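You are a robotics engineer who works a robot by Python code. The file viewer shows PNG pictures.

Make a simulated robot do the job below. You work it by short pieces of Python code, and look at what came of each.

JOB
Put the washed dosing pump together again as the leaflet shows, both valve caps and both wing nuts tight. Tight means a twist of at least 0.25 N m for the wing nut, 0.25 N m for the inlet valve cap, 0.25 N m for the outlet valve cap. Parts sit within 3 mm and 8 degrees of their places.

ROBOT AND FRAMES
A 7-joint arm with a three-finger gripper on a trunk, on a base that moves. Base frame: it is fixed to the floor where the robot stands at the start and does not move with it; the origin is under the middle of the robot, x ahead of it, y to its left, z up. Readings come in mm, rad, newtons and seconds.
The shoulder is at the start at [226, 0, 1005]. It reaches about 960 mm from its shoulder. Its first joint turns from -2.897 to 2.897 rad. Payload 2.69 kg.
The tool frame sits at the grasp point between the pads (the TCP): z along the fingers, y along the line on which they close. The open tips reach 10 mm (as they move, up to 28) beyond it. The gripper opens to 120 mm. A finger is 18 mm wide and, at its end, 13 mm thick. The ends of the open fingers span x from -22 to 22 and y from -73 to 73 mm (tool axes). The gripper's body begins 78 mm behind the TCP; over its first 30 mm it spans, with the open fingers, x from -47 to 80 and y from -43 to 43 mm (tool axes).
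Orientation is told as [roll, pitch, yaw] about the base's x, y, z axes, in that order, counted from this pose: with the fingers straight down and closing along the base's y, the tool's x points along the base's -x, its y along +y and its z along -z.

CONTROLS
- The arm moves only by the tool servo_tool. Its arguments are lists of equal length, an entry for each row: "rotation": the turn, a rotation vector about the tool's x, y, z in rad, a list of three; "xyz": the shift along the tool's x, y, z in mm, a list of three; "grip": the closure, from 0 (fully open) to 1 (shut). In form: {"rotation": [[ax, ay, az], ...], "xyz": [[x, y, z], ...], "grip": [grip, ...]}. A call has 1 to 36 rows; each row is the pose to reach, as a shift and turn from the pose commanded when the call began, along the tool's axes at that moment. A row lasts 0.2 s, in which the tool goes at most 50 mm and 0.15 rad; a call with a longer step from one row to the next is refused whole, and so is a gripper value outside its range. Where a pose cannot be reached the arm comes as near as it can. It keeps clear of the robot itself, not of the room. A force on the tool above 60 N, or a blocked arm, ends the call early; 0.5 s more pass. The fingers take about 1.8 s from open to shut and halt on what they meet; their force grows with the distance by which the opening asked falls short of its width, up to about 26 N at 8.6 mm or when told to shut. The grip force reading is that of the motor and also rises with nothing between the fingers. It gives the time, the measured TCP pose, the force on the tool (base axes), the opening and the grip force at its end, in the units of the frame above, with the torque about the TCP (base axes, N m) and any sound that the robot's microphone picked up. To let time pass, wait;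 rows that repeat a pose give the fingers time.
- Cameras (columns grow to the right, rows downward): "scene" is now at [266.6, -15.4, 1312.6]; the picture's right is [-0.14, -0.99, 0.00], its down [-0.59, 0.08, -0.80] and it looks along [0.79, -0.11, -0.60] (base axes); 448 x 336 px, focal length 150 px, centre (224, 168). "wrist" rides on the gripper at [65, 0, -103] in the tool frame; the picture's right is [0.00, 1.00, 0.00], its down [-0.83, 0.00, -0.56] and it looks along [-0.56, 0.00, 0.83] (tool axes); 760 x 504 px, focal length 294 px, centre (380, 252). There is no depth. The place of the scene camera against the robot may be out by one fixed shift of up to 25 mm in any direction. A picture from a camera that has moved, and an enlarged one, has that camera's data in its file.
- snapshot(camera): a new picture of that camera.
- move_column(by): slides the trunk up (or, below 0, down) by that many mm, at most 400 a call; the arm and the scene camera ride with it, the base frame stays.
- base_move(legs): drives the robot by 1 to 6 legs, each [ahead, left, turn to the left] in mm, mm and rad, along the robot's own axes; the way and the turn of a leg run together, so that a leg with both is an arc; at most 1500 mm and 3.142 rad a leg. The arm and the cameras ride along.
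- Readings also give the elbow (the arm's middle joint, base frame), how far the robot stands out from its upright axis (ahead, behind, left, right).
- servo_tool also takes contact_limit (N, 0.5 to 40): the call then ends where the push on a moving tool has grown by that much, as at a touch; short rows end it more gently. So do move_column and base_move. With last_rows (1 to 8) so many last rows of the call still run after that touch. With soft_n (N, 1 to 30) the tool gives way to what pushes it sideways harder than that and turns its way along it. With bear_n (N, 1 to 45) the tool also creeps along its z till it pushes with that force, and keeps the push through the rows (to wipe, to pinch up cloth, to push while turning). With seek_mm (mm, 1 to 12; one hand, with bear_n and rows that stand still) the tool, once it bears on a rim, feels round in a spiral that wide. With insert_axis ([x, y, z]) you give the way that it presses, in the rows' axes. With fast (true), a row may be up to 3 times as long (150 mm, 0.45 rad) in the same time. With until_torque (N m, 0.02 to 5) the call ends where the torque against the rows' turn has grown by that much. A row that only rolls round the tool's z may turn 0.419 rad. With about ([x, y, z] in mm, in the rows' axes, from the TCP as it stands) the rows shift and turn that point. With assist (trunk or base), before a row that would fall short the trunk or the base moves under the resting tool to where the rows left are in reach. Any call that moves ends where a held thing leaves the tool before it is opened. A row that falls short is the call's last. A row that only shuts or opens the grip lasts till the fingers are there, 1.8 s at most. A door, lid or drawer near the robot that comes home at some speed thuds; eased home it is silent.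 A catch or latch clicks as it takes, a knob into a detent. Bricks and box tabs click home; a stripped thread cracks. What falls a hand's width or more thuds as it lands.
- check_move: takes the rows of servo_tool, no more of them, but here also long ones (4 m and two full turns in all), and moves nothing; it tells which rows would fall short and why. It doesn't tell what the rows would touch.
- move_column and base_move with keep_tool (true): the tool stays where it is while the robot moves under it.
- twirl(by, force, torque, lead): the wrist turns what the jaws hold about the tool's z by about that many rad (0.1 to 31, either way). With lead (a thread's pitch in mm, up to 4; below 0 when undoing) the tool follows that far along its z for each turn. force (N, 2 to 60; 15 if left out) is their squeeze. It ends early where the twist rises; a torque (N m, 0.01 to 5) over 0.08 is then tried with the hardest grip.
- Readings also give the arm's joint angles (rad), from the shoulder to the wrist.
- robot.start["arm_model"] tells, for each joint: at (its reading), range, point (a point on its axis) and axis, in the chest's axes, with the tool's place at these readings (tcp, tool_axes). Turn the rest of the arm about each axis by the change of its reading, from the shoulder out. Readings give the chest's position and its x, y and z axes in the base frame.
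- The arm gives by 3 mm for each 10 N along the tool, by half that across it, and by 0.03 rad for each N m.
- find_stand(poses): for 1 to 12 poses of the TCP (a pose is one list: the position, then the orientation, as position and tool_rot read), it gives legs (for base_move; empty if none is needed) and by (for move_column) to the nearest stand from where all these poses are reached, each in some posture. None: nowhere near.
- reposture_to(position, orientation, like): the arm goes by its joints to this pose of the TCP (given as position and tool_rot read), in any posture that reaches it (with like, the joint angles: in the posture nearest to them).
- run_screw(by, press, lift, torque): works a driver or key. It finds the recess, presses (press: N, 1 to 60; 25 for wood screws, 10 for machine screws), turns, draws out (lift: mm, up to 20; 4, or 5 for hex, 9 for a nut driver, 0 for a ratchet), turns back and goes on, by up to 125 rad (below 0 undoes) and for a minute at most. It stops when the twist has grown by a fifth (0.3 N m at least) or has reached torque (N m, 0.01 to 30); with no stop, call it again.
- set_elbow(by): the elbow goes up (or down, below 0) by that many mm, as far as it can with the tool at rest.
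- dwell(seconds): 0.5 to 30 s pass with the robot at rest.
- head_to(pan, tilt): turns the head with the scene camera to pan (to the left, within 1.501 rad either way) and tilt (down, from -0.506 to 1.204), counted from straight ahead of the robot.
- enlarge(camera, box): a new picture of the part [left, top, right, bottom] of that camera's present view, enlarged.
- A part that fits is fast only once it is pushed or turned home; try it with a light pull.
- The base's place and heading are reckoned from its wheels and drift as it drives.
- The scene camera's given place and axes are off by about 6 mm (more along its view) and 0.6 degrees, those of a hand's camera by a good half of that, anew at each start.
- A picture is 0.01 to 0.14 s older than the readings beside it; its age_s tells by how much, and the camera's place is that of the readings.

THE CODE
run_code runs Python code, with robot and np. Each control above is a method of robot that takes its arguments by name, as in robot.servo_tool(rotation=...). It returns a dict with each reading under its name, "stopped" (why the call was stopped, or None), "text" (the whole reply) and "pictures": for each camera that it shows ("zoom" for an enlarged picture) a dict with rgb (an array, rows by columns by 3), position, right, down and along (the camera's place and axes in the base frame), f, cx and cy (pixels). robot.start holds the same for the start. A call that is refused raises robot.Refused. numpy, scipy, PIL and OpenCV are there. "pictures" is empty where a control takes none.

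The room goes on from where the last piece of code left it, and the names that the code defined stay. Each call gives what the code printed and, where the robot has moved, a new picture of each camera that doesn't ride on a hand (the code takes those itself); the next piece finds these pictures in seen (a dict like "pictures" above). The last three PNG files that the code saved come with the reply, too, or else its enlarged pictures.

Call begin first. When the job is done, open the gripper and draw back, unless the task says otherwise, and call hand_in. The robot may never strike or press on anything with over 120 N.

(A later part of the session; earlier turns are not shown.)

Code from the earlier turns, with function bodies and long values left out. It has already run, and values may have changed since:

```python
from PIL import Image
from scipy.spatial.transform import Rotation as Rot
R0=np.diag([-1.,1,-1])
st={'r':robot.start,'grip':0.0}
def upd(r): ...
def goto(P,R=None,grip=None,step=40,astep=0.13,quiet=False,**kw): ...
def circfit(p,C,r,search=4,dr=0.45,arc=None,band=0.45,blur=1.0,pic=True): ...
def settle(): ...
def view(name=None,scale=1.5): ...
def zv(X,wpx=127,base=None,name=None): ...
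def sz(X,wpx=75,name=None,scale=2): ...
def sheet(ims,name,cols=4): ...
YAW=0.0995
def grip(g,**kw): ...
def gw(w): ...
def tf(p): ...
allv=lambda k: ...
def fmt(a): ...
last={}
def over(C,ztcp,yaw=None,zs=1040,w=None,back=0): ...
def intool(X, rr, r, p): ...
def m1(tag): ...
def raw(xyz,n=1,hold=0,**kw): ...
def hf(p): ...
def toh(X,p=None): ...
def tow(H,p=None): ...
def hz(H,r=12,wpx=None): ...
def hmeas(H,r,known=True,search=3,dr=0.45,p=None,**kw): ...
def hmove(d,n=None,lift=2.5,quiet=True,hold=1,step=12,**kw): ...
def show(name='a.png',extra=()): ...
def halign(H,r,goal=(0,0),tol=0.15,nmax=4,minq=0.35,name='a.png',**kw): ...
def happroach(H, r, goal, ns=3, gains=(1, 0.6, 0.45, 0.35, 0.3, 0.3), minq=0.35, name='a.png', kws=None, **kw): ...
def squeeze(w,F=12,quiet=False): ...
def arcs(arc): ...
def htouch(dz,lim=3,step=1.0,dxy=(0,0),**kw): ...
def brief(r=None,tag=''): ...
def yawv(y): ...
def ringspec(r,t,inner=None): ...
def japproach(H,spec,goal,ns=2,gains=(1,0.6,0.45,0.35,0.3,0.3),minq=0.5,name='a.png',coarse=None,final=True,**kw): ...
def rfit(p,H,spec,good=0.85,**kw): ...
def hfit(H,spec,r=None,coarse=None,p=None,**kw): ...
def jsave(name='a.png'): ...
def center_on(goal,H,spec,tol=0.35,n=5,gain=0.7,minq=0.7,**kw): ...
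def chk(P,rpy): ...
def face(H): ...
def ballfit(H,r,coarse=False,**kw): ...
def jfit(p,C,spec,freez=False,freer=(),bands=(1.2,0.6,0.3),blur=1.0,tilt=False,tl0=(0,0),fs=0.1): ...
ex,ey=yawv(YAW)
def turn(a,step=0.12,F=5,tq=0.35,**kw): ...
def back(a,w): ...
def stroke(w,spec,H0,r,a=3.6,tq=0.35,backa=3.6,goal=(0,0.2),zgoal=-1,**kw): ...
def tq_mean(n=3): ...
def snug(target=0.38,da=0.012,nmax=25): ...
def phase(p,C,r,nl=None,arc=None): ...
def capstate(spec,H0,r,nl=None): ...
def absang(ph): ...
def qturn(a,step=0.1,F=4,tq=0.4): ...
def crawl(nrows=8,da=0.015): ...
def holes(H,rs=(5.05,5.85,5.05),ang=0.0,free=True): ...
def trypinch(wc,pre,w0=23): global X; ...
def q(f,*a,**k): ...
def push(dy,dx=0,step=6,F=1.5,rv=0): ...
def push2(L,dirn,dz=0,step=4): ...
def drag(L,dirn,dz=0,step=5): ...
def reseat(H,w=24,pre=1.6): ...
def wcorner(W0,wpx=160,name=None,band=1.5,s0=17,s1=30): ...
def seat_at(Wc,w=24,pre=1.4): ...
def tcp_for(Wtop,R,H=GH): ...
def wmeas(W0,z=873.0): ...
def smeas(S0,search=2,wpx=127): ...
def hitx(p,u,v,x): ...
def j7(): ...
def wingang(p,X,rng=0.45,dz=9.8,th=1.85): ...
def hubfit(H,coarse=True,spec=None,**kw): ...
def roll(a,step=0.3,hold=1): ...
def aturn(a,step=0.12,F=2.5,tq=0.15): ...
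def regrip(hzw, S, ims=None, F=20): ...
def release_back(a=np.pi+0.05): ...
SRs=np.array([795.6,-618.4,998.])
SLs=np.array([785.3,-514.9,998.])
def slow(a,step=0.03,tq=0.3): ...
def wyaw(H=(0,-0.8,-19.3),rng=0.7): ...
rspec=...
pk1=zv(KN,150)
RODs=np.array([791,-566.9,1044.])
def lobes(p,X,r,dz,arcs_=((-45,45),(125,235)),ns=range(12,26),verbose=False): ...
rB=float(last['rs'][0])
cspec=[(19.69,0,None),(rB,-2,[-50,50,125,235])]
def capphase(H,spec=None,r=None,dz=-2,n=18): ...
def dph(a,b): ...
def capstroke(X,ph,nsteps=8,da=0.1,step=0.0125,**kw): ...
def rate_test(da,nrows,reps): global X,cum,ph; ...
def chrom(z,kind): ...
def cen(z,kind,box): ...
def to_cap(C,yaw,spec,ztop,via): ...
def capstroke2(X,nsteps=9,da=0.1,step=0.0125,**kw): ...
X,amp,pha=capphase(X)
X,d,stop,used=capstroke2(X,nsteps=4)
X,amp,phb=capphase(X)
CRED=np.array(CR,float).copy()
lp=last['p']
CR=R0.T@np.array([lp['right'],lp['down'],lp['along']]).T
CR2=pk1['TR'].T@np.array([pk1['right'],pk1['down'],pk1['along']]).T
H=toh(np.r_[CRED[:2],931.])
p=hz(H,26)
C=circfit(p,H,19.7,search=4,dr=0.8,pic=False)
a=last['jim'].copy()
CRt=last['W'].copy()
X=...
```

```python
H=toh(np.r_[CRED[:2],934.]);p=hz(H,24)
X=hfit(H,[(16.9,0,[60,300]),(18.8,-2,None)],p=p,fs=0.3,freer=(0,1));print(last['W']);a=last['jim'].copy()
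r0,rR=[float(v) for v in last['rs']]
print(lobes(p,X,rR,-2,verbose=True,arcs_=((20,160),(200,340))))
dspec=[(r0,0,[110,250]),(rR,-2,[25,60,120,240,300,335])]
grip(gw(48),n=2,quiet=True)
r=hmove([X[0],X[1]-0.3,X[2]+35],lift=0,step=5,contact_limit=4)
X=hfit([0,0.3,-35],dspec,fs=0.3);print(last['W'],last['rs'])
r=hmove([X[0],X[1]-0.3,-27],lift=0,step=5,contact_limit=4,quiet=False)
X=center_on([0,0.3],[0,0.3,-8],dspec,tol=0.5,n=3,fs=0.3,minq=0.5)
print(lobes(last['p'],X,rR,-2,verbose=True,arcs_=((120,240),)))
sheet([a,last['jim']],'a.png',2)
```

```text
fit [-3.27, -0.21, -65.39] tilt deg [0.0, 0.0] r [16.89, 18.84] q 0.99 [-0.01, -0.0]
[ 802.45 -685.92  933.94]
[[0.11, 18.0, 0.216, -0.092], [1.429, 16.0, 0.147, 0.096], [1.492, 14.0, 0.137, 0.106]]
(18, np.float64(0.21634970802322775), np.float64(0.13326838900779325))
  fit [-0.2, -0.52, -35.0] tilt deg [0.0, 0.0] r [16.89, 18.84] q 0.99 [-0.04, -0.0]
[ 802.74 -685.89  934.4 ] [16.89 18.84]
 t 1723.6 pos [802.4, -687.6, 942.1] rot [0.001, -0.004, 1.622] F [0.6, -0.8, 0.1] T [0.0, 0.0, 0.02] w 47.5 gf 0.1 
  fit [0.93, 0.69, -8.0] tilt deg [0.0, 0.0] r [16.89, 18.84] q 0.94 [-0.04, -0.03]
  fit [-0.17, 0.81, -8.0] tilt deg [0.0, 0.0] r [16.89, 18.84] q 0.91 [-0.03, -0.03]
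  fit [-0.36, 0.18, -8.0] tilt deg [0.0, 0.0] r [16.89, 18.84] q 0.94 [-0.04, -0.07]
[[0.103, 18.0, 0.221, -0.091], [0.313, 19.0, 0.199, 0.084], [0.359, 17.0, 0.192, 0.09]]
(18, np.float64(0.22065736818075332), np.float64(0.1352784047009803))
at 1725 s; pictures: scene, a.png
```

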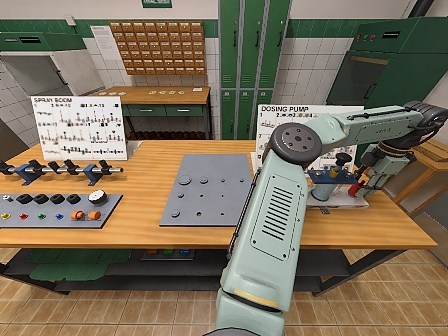

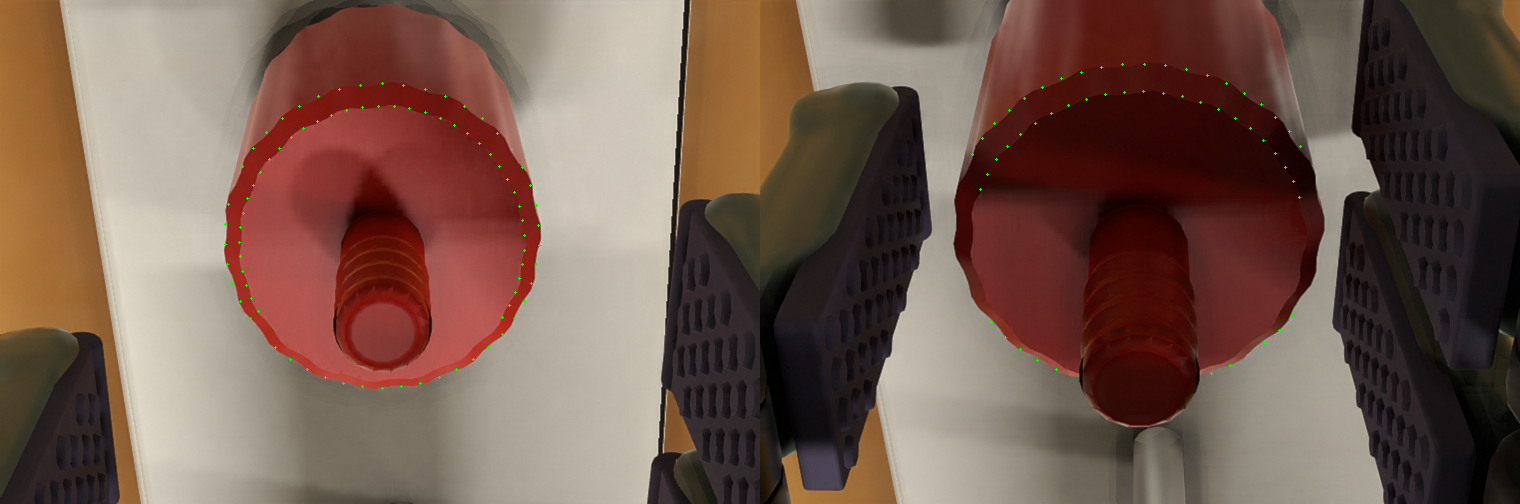

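```python
def capphase(H,spec=None,r=None,dz=-2,n=18,arcs_=((-45,45),(125,235))):
    X=q(hfit,H,spec or cspec,fs=0.3);o=lobes(last['p'],X,r or rB,dz,ns=[n],arcs_=arcs_);return X,o[1],o[2]
def capstroke2(X,nsteps=9,da=0.1,step=0.0125,wopen=54,**kw):
    grip(1.0,n=3,quiet=True)
    X,amp,ph=capphase(X,**kw);ds=[];ts=[];stop=False;low=0;amps=[]
    for i in range(nsteps):
        n=int(np.ceil(da/step))
        r=upd(robot.servo_tool(rotation=[[0,0,da*(k+1)/n] for k in range(n)],xyz=[[0,0,0]]*n,grip=[st['grip']]*n))
        X,amp,p2=capphase(X,**kw);d=float(dph(ph,p2));ph=p2;ds.append(round(d,3));ts.append(r['wrist_torque'][2]);amps.append(amp)
        h=[l for l in r['text'].split('\n') if 'heard' in l]
        if h or r['stopped'] or np.hypot(*r['wrist_force'][:2])>12: print('!!',h,r['stopped'],r['wrist_force']);stop=True;break
        low=low+1 if d<0.006 else 0
        if low>=2: stop=True;break
    rel_=[upd(robot.dwell(seconds=0.5))['wrist_torque'][2] for i in range(4)]
    print('cap',ds,'sum',round(sum(ds),3),'amp',round(min(amps),2),'\n   Tz',ts,'mean',round(np.mean(ts),2),'rest',rel_,'F',r['wrist_force'],'z',r['position'][2])
    grip(gw(wopen),n=2,quiet=True)
    return X,sum(ds),stop,(i+1)*da
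KW=dict(spec=dspec,r=rR,arcs_=((122,238),))
TRd=0
for k in range(5):
    X,d,stop,used=capstroke2(X,nsteps=6,wopen=47,**KW);TRd+=d
    y=st['r']['tool_rot'][2];roll(-(1.61-y),step=0.15)
    X=q(center_on,[0,0.3],[0,0.3,-8],dspec,tol=0.5,n=2,fs=0.3,minq=0.5)
    if stop: break
print(TRd,stop,j7())
Image.fromarray(last['jim']).save('a.png')
```

```text
cap [0.019, 0.061, 0.06, 0.035, 0.031, 0.029] sum 0.235 amp 0.22 
   Tz [0.46, 0.54, 0.58, 0.44, 0.45, 0.47] mean 0.49 rest [0.33, 0.3, 0.29, 0.11] F [2.4, -2.0, -0.6] z 942.6
cap [0.015, 0.015, 0.021, 0.036, 0.044, 0.02] sum 0.151 amp 0.21 
   Tz [0.4, 0.37, 0.3, 0.6, 0.53, 0.42] mean 0.44 rest [0.24, 0.34, 0.15, 0.24] F [-1.2, 0.2, -0.4] z 943.3
cap [0.012, 0.014, 0.001, -0.005] sum 0.022 amp 0.22 
   Tz [0.36, 0.33, 0.4, 0.38] mean 0.37 rest [0.32, 0.33, 0.33, 0.22] F [-2.8, -2.7, 0.1] z 942.4
0.40800000000000003 True -2.887
at 1773 s; pictures: scene, a.png
```

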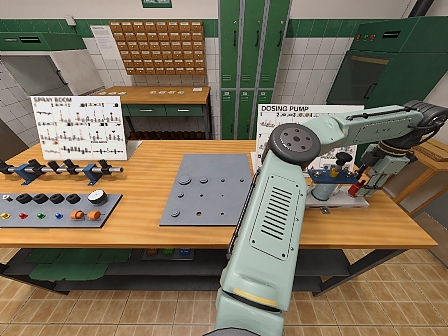

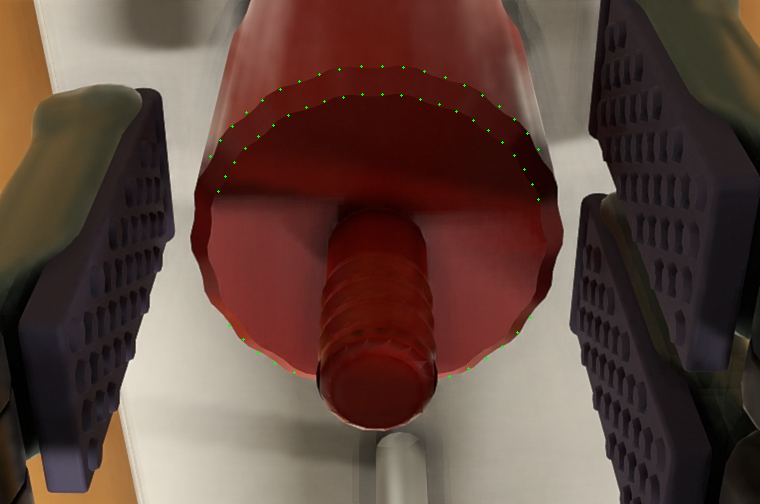

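```python
def capstroke3(X,nsteps=6,da=0.1,step=0.0125,wopen=47,**kw):
    X,amp,p0=capphase(X,**kw)
    grip(1.0,n=3,quiet=True)
    X,amp,ph=capphase(X,**kw);ds=[];ts=[]
    for i in range(nsteps):
        n=int(np.ceil(da/step))
        r=upd(robot.servo_tool(rotation=[[0,0,da*(k+1)/n] for k in range(n)],xyz=[[0,0,0]]*n,grip=[st['grip']]*n))
        X,amp,p2=capphase(X,**kw);d=float(dph(ph,p2));ph=p2;ds.append(round(d,3));ts.append(r['wrist_torque'][2])
        h=[l for l in r['text'].split('\n') if 'heard' in l]
        if h or r['stopped'] or np.hypot(*r['wrist_force'][:2])>12: print('!!',h,r['stopped'],r['wrist_force']);break
    rel_=[upd(robot.dwell(seconds=0.5))['wrist_torque'][2] for i in range(4)]
    grip(gw(wopen),n=2,quiet=True)
    X,amp,p1=capphase(X,**kw)
    print('cap',ds,'net',round(float(dph(p0,p1)),3),'phase',round(p1,3),'\n   Tz',ts,'rest',rel_,'F',r['wrist_force'],'z',r['position'][2])
    return X,float(dph(p0,p1))
hmove([0,0,-3],lift=0,contact_limit=4)
for k in range(2):
    X=q(center_on,[0,0.3],[0,0.3,-5],dspec,tol=0.5,n=2,fs=0.3,minq=0.5)
    X,d=capstroke3(X,nsteps=5,**KW)
    y=st['r']['tool_rot'][2];roll(-(1.58-y),step=0.15)
Image.fromarray(last['jim']).save('a.png')
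```

```text
cap [0.001, 0.003, 0.002, -0.005, 0.001] net 0.001 phase 0.065 
   Tz [0.45, 0.36, 0.36, 0.37, 0.65] rest [0.62, 0.57, 0.54, 0.51] F [-2.7, -2.3, 1.0] z 940.0
cap [0.003, 0.003, -0.002, 0.0, 0.006] net 0.001 phase 0.067 
   Tz [0.4, 0.33, 0.39, 0.45, 0.51] rest [0.46, 0.37, 0.46, 0.3] F [-2.3, -2.0, 0.0] z 939.3
at 1802 s; pictures: scene, a.png
```

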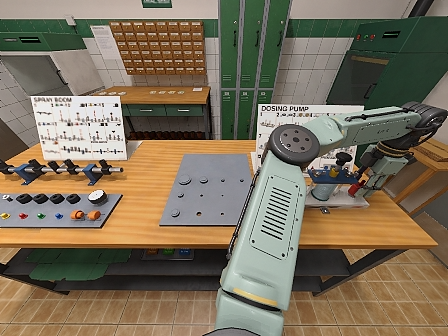

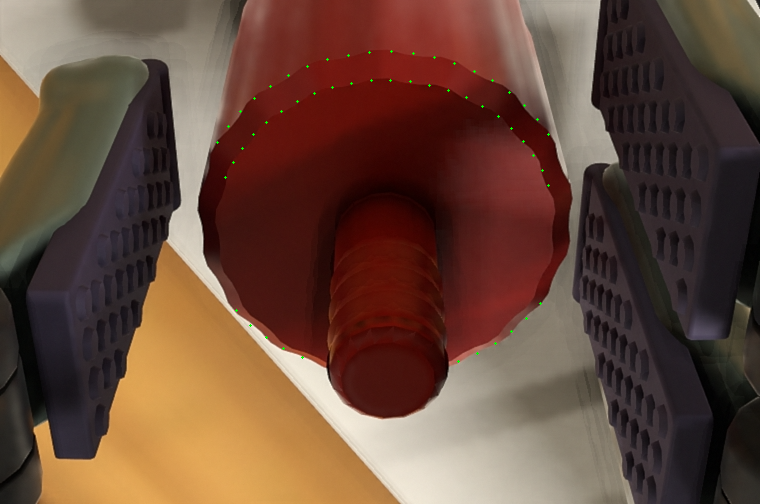

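```python
hmove([0,0,110],lift=0,step=20,quiet=False)
goto([700,-690,1070],[0,0,0.9],quiet=True,grip=gw(100))
goto([715,-575,1100],[0,0,YAW],quiet=True)
goto([745,-571,1102],[0,0,YAW],quiet=True);settle()
view('a.png')
def nutyaw(S,y0):
    p=zv(np.r_[S[:2],997.],127);C=circfit(p,np.r_[S[:2],995.5],7.83,search=3,dr=0.3,pic=False)[0]
    # wings in world axes turned by y0
    Rz=Rot.from_rotvec([0,0,-y0]).as_matrix();pp=dict(p)
    for k in ('position','right','down','along'): pp[k]=Rz@np.array(p[k])
    last['jim']=p['rgb'].copy();a,wq=wingang(pp,Rz@C);return round(y0+a,3),round(wq,2),last['jim']
l=nutyaw(SLs,-1.85);r_=nutyaw(SRs,-2.31);print('left',l[:2],'right',r_[:2])
sheet([l[2],r_[2]],'b.png',2)
goto([690,-430,1090],[0,0,YAW],quiet=True,grip=0.0)
goto([600,-150,1060],[0,0,YAW]);settle()
S3=sz(np.r_[RODs[:2],975],100,'c.png')
```

```text
t 1804.0 pos [804.0, -686.5, 1050.6] rot [0.007, 0.003, 1.578] F [0.8, -0.6, -0.1] T [0.02, 0.0, 0.03] w 46.8 gf 0.0 
left (-1.845, 2.44) right (-2.315, 3.16)
 t 1811.9 pos [600.6, -150.7, 1060.9] rot [0.0, 0.003, 0.096] F [0.6, 0.1, -0.3] T [0.01, 0.03, -0.01] w 120.2 gf 0.1
at 1812 s; pictures: scene, a.png, b.png, c.png
```

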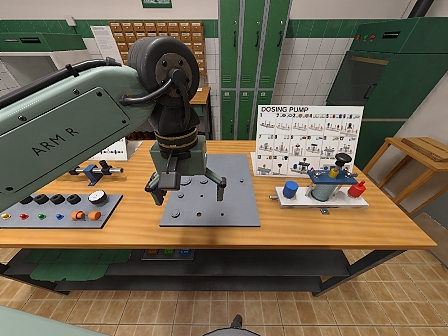

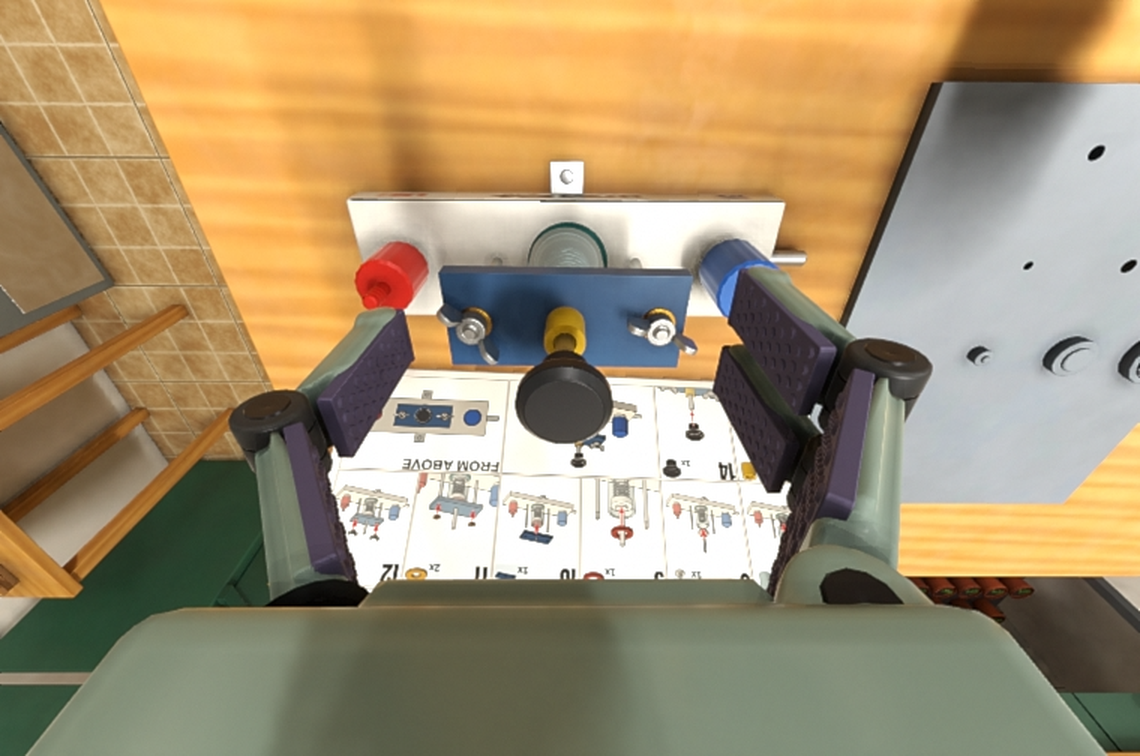

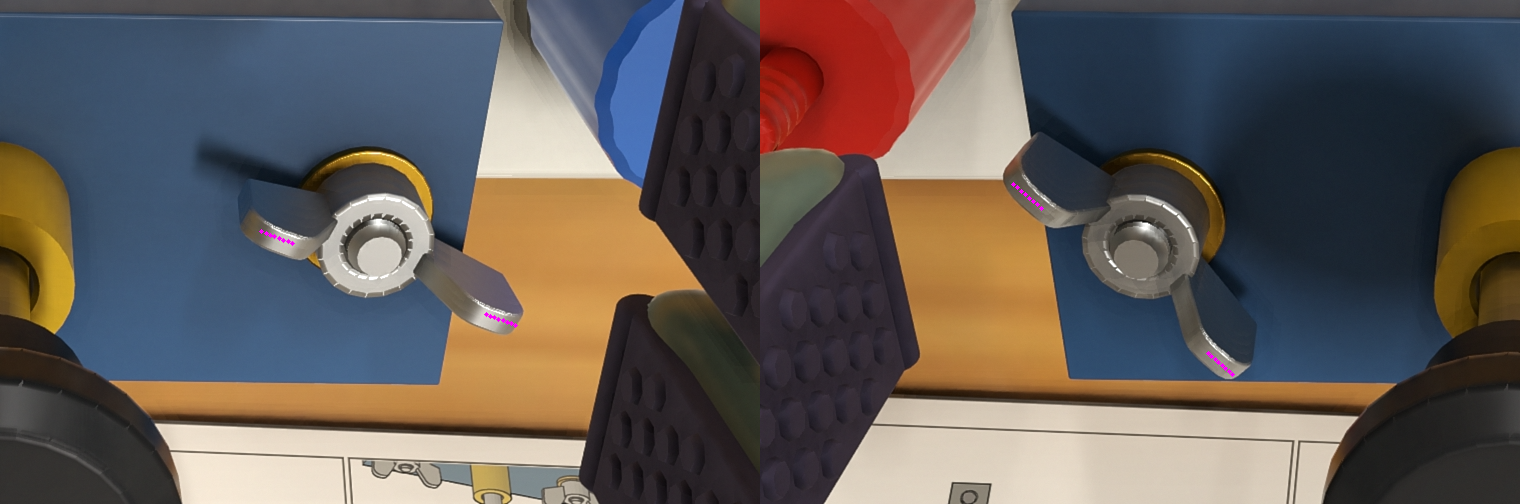

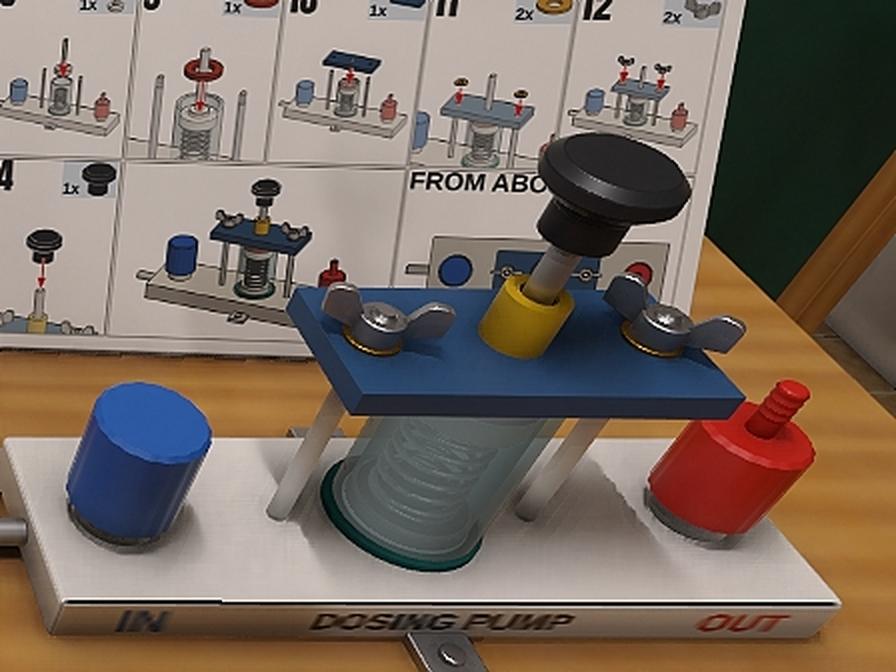

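Request:
hand_in()

```text
Handed in.
```

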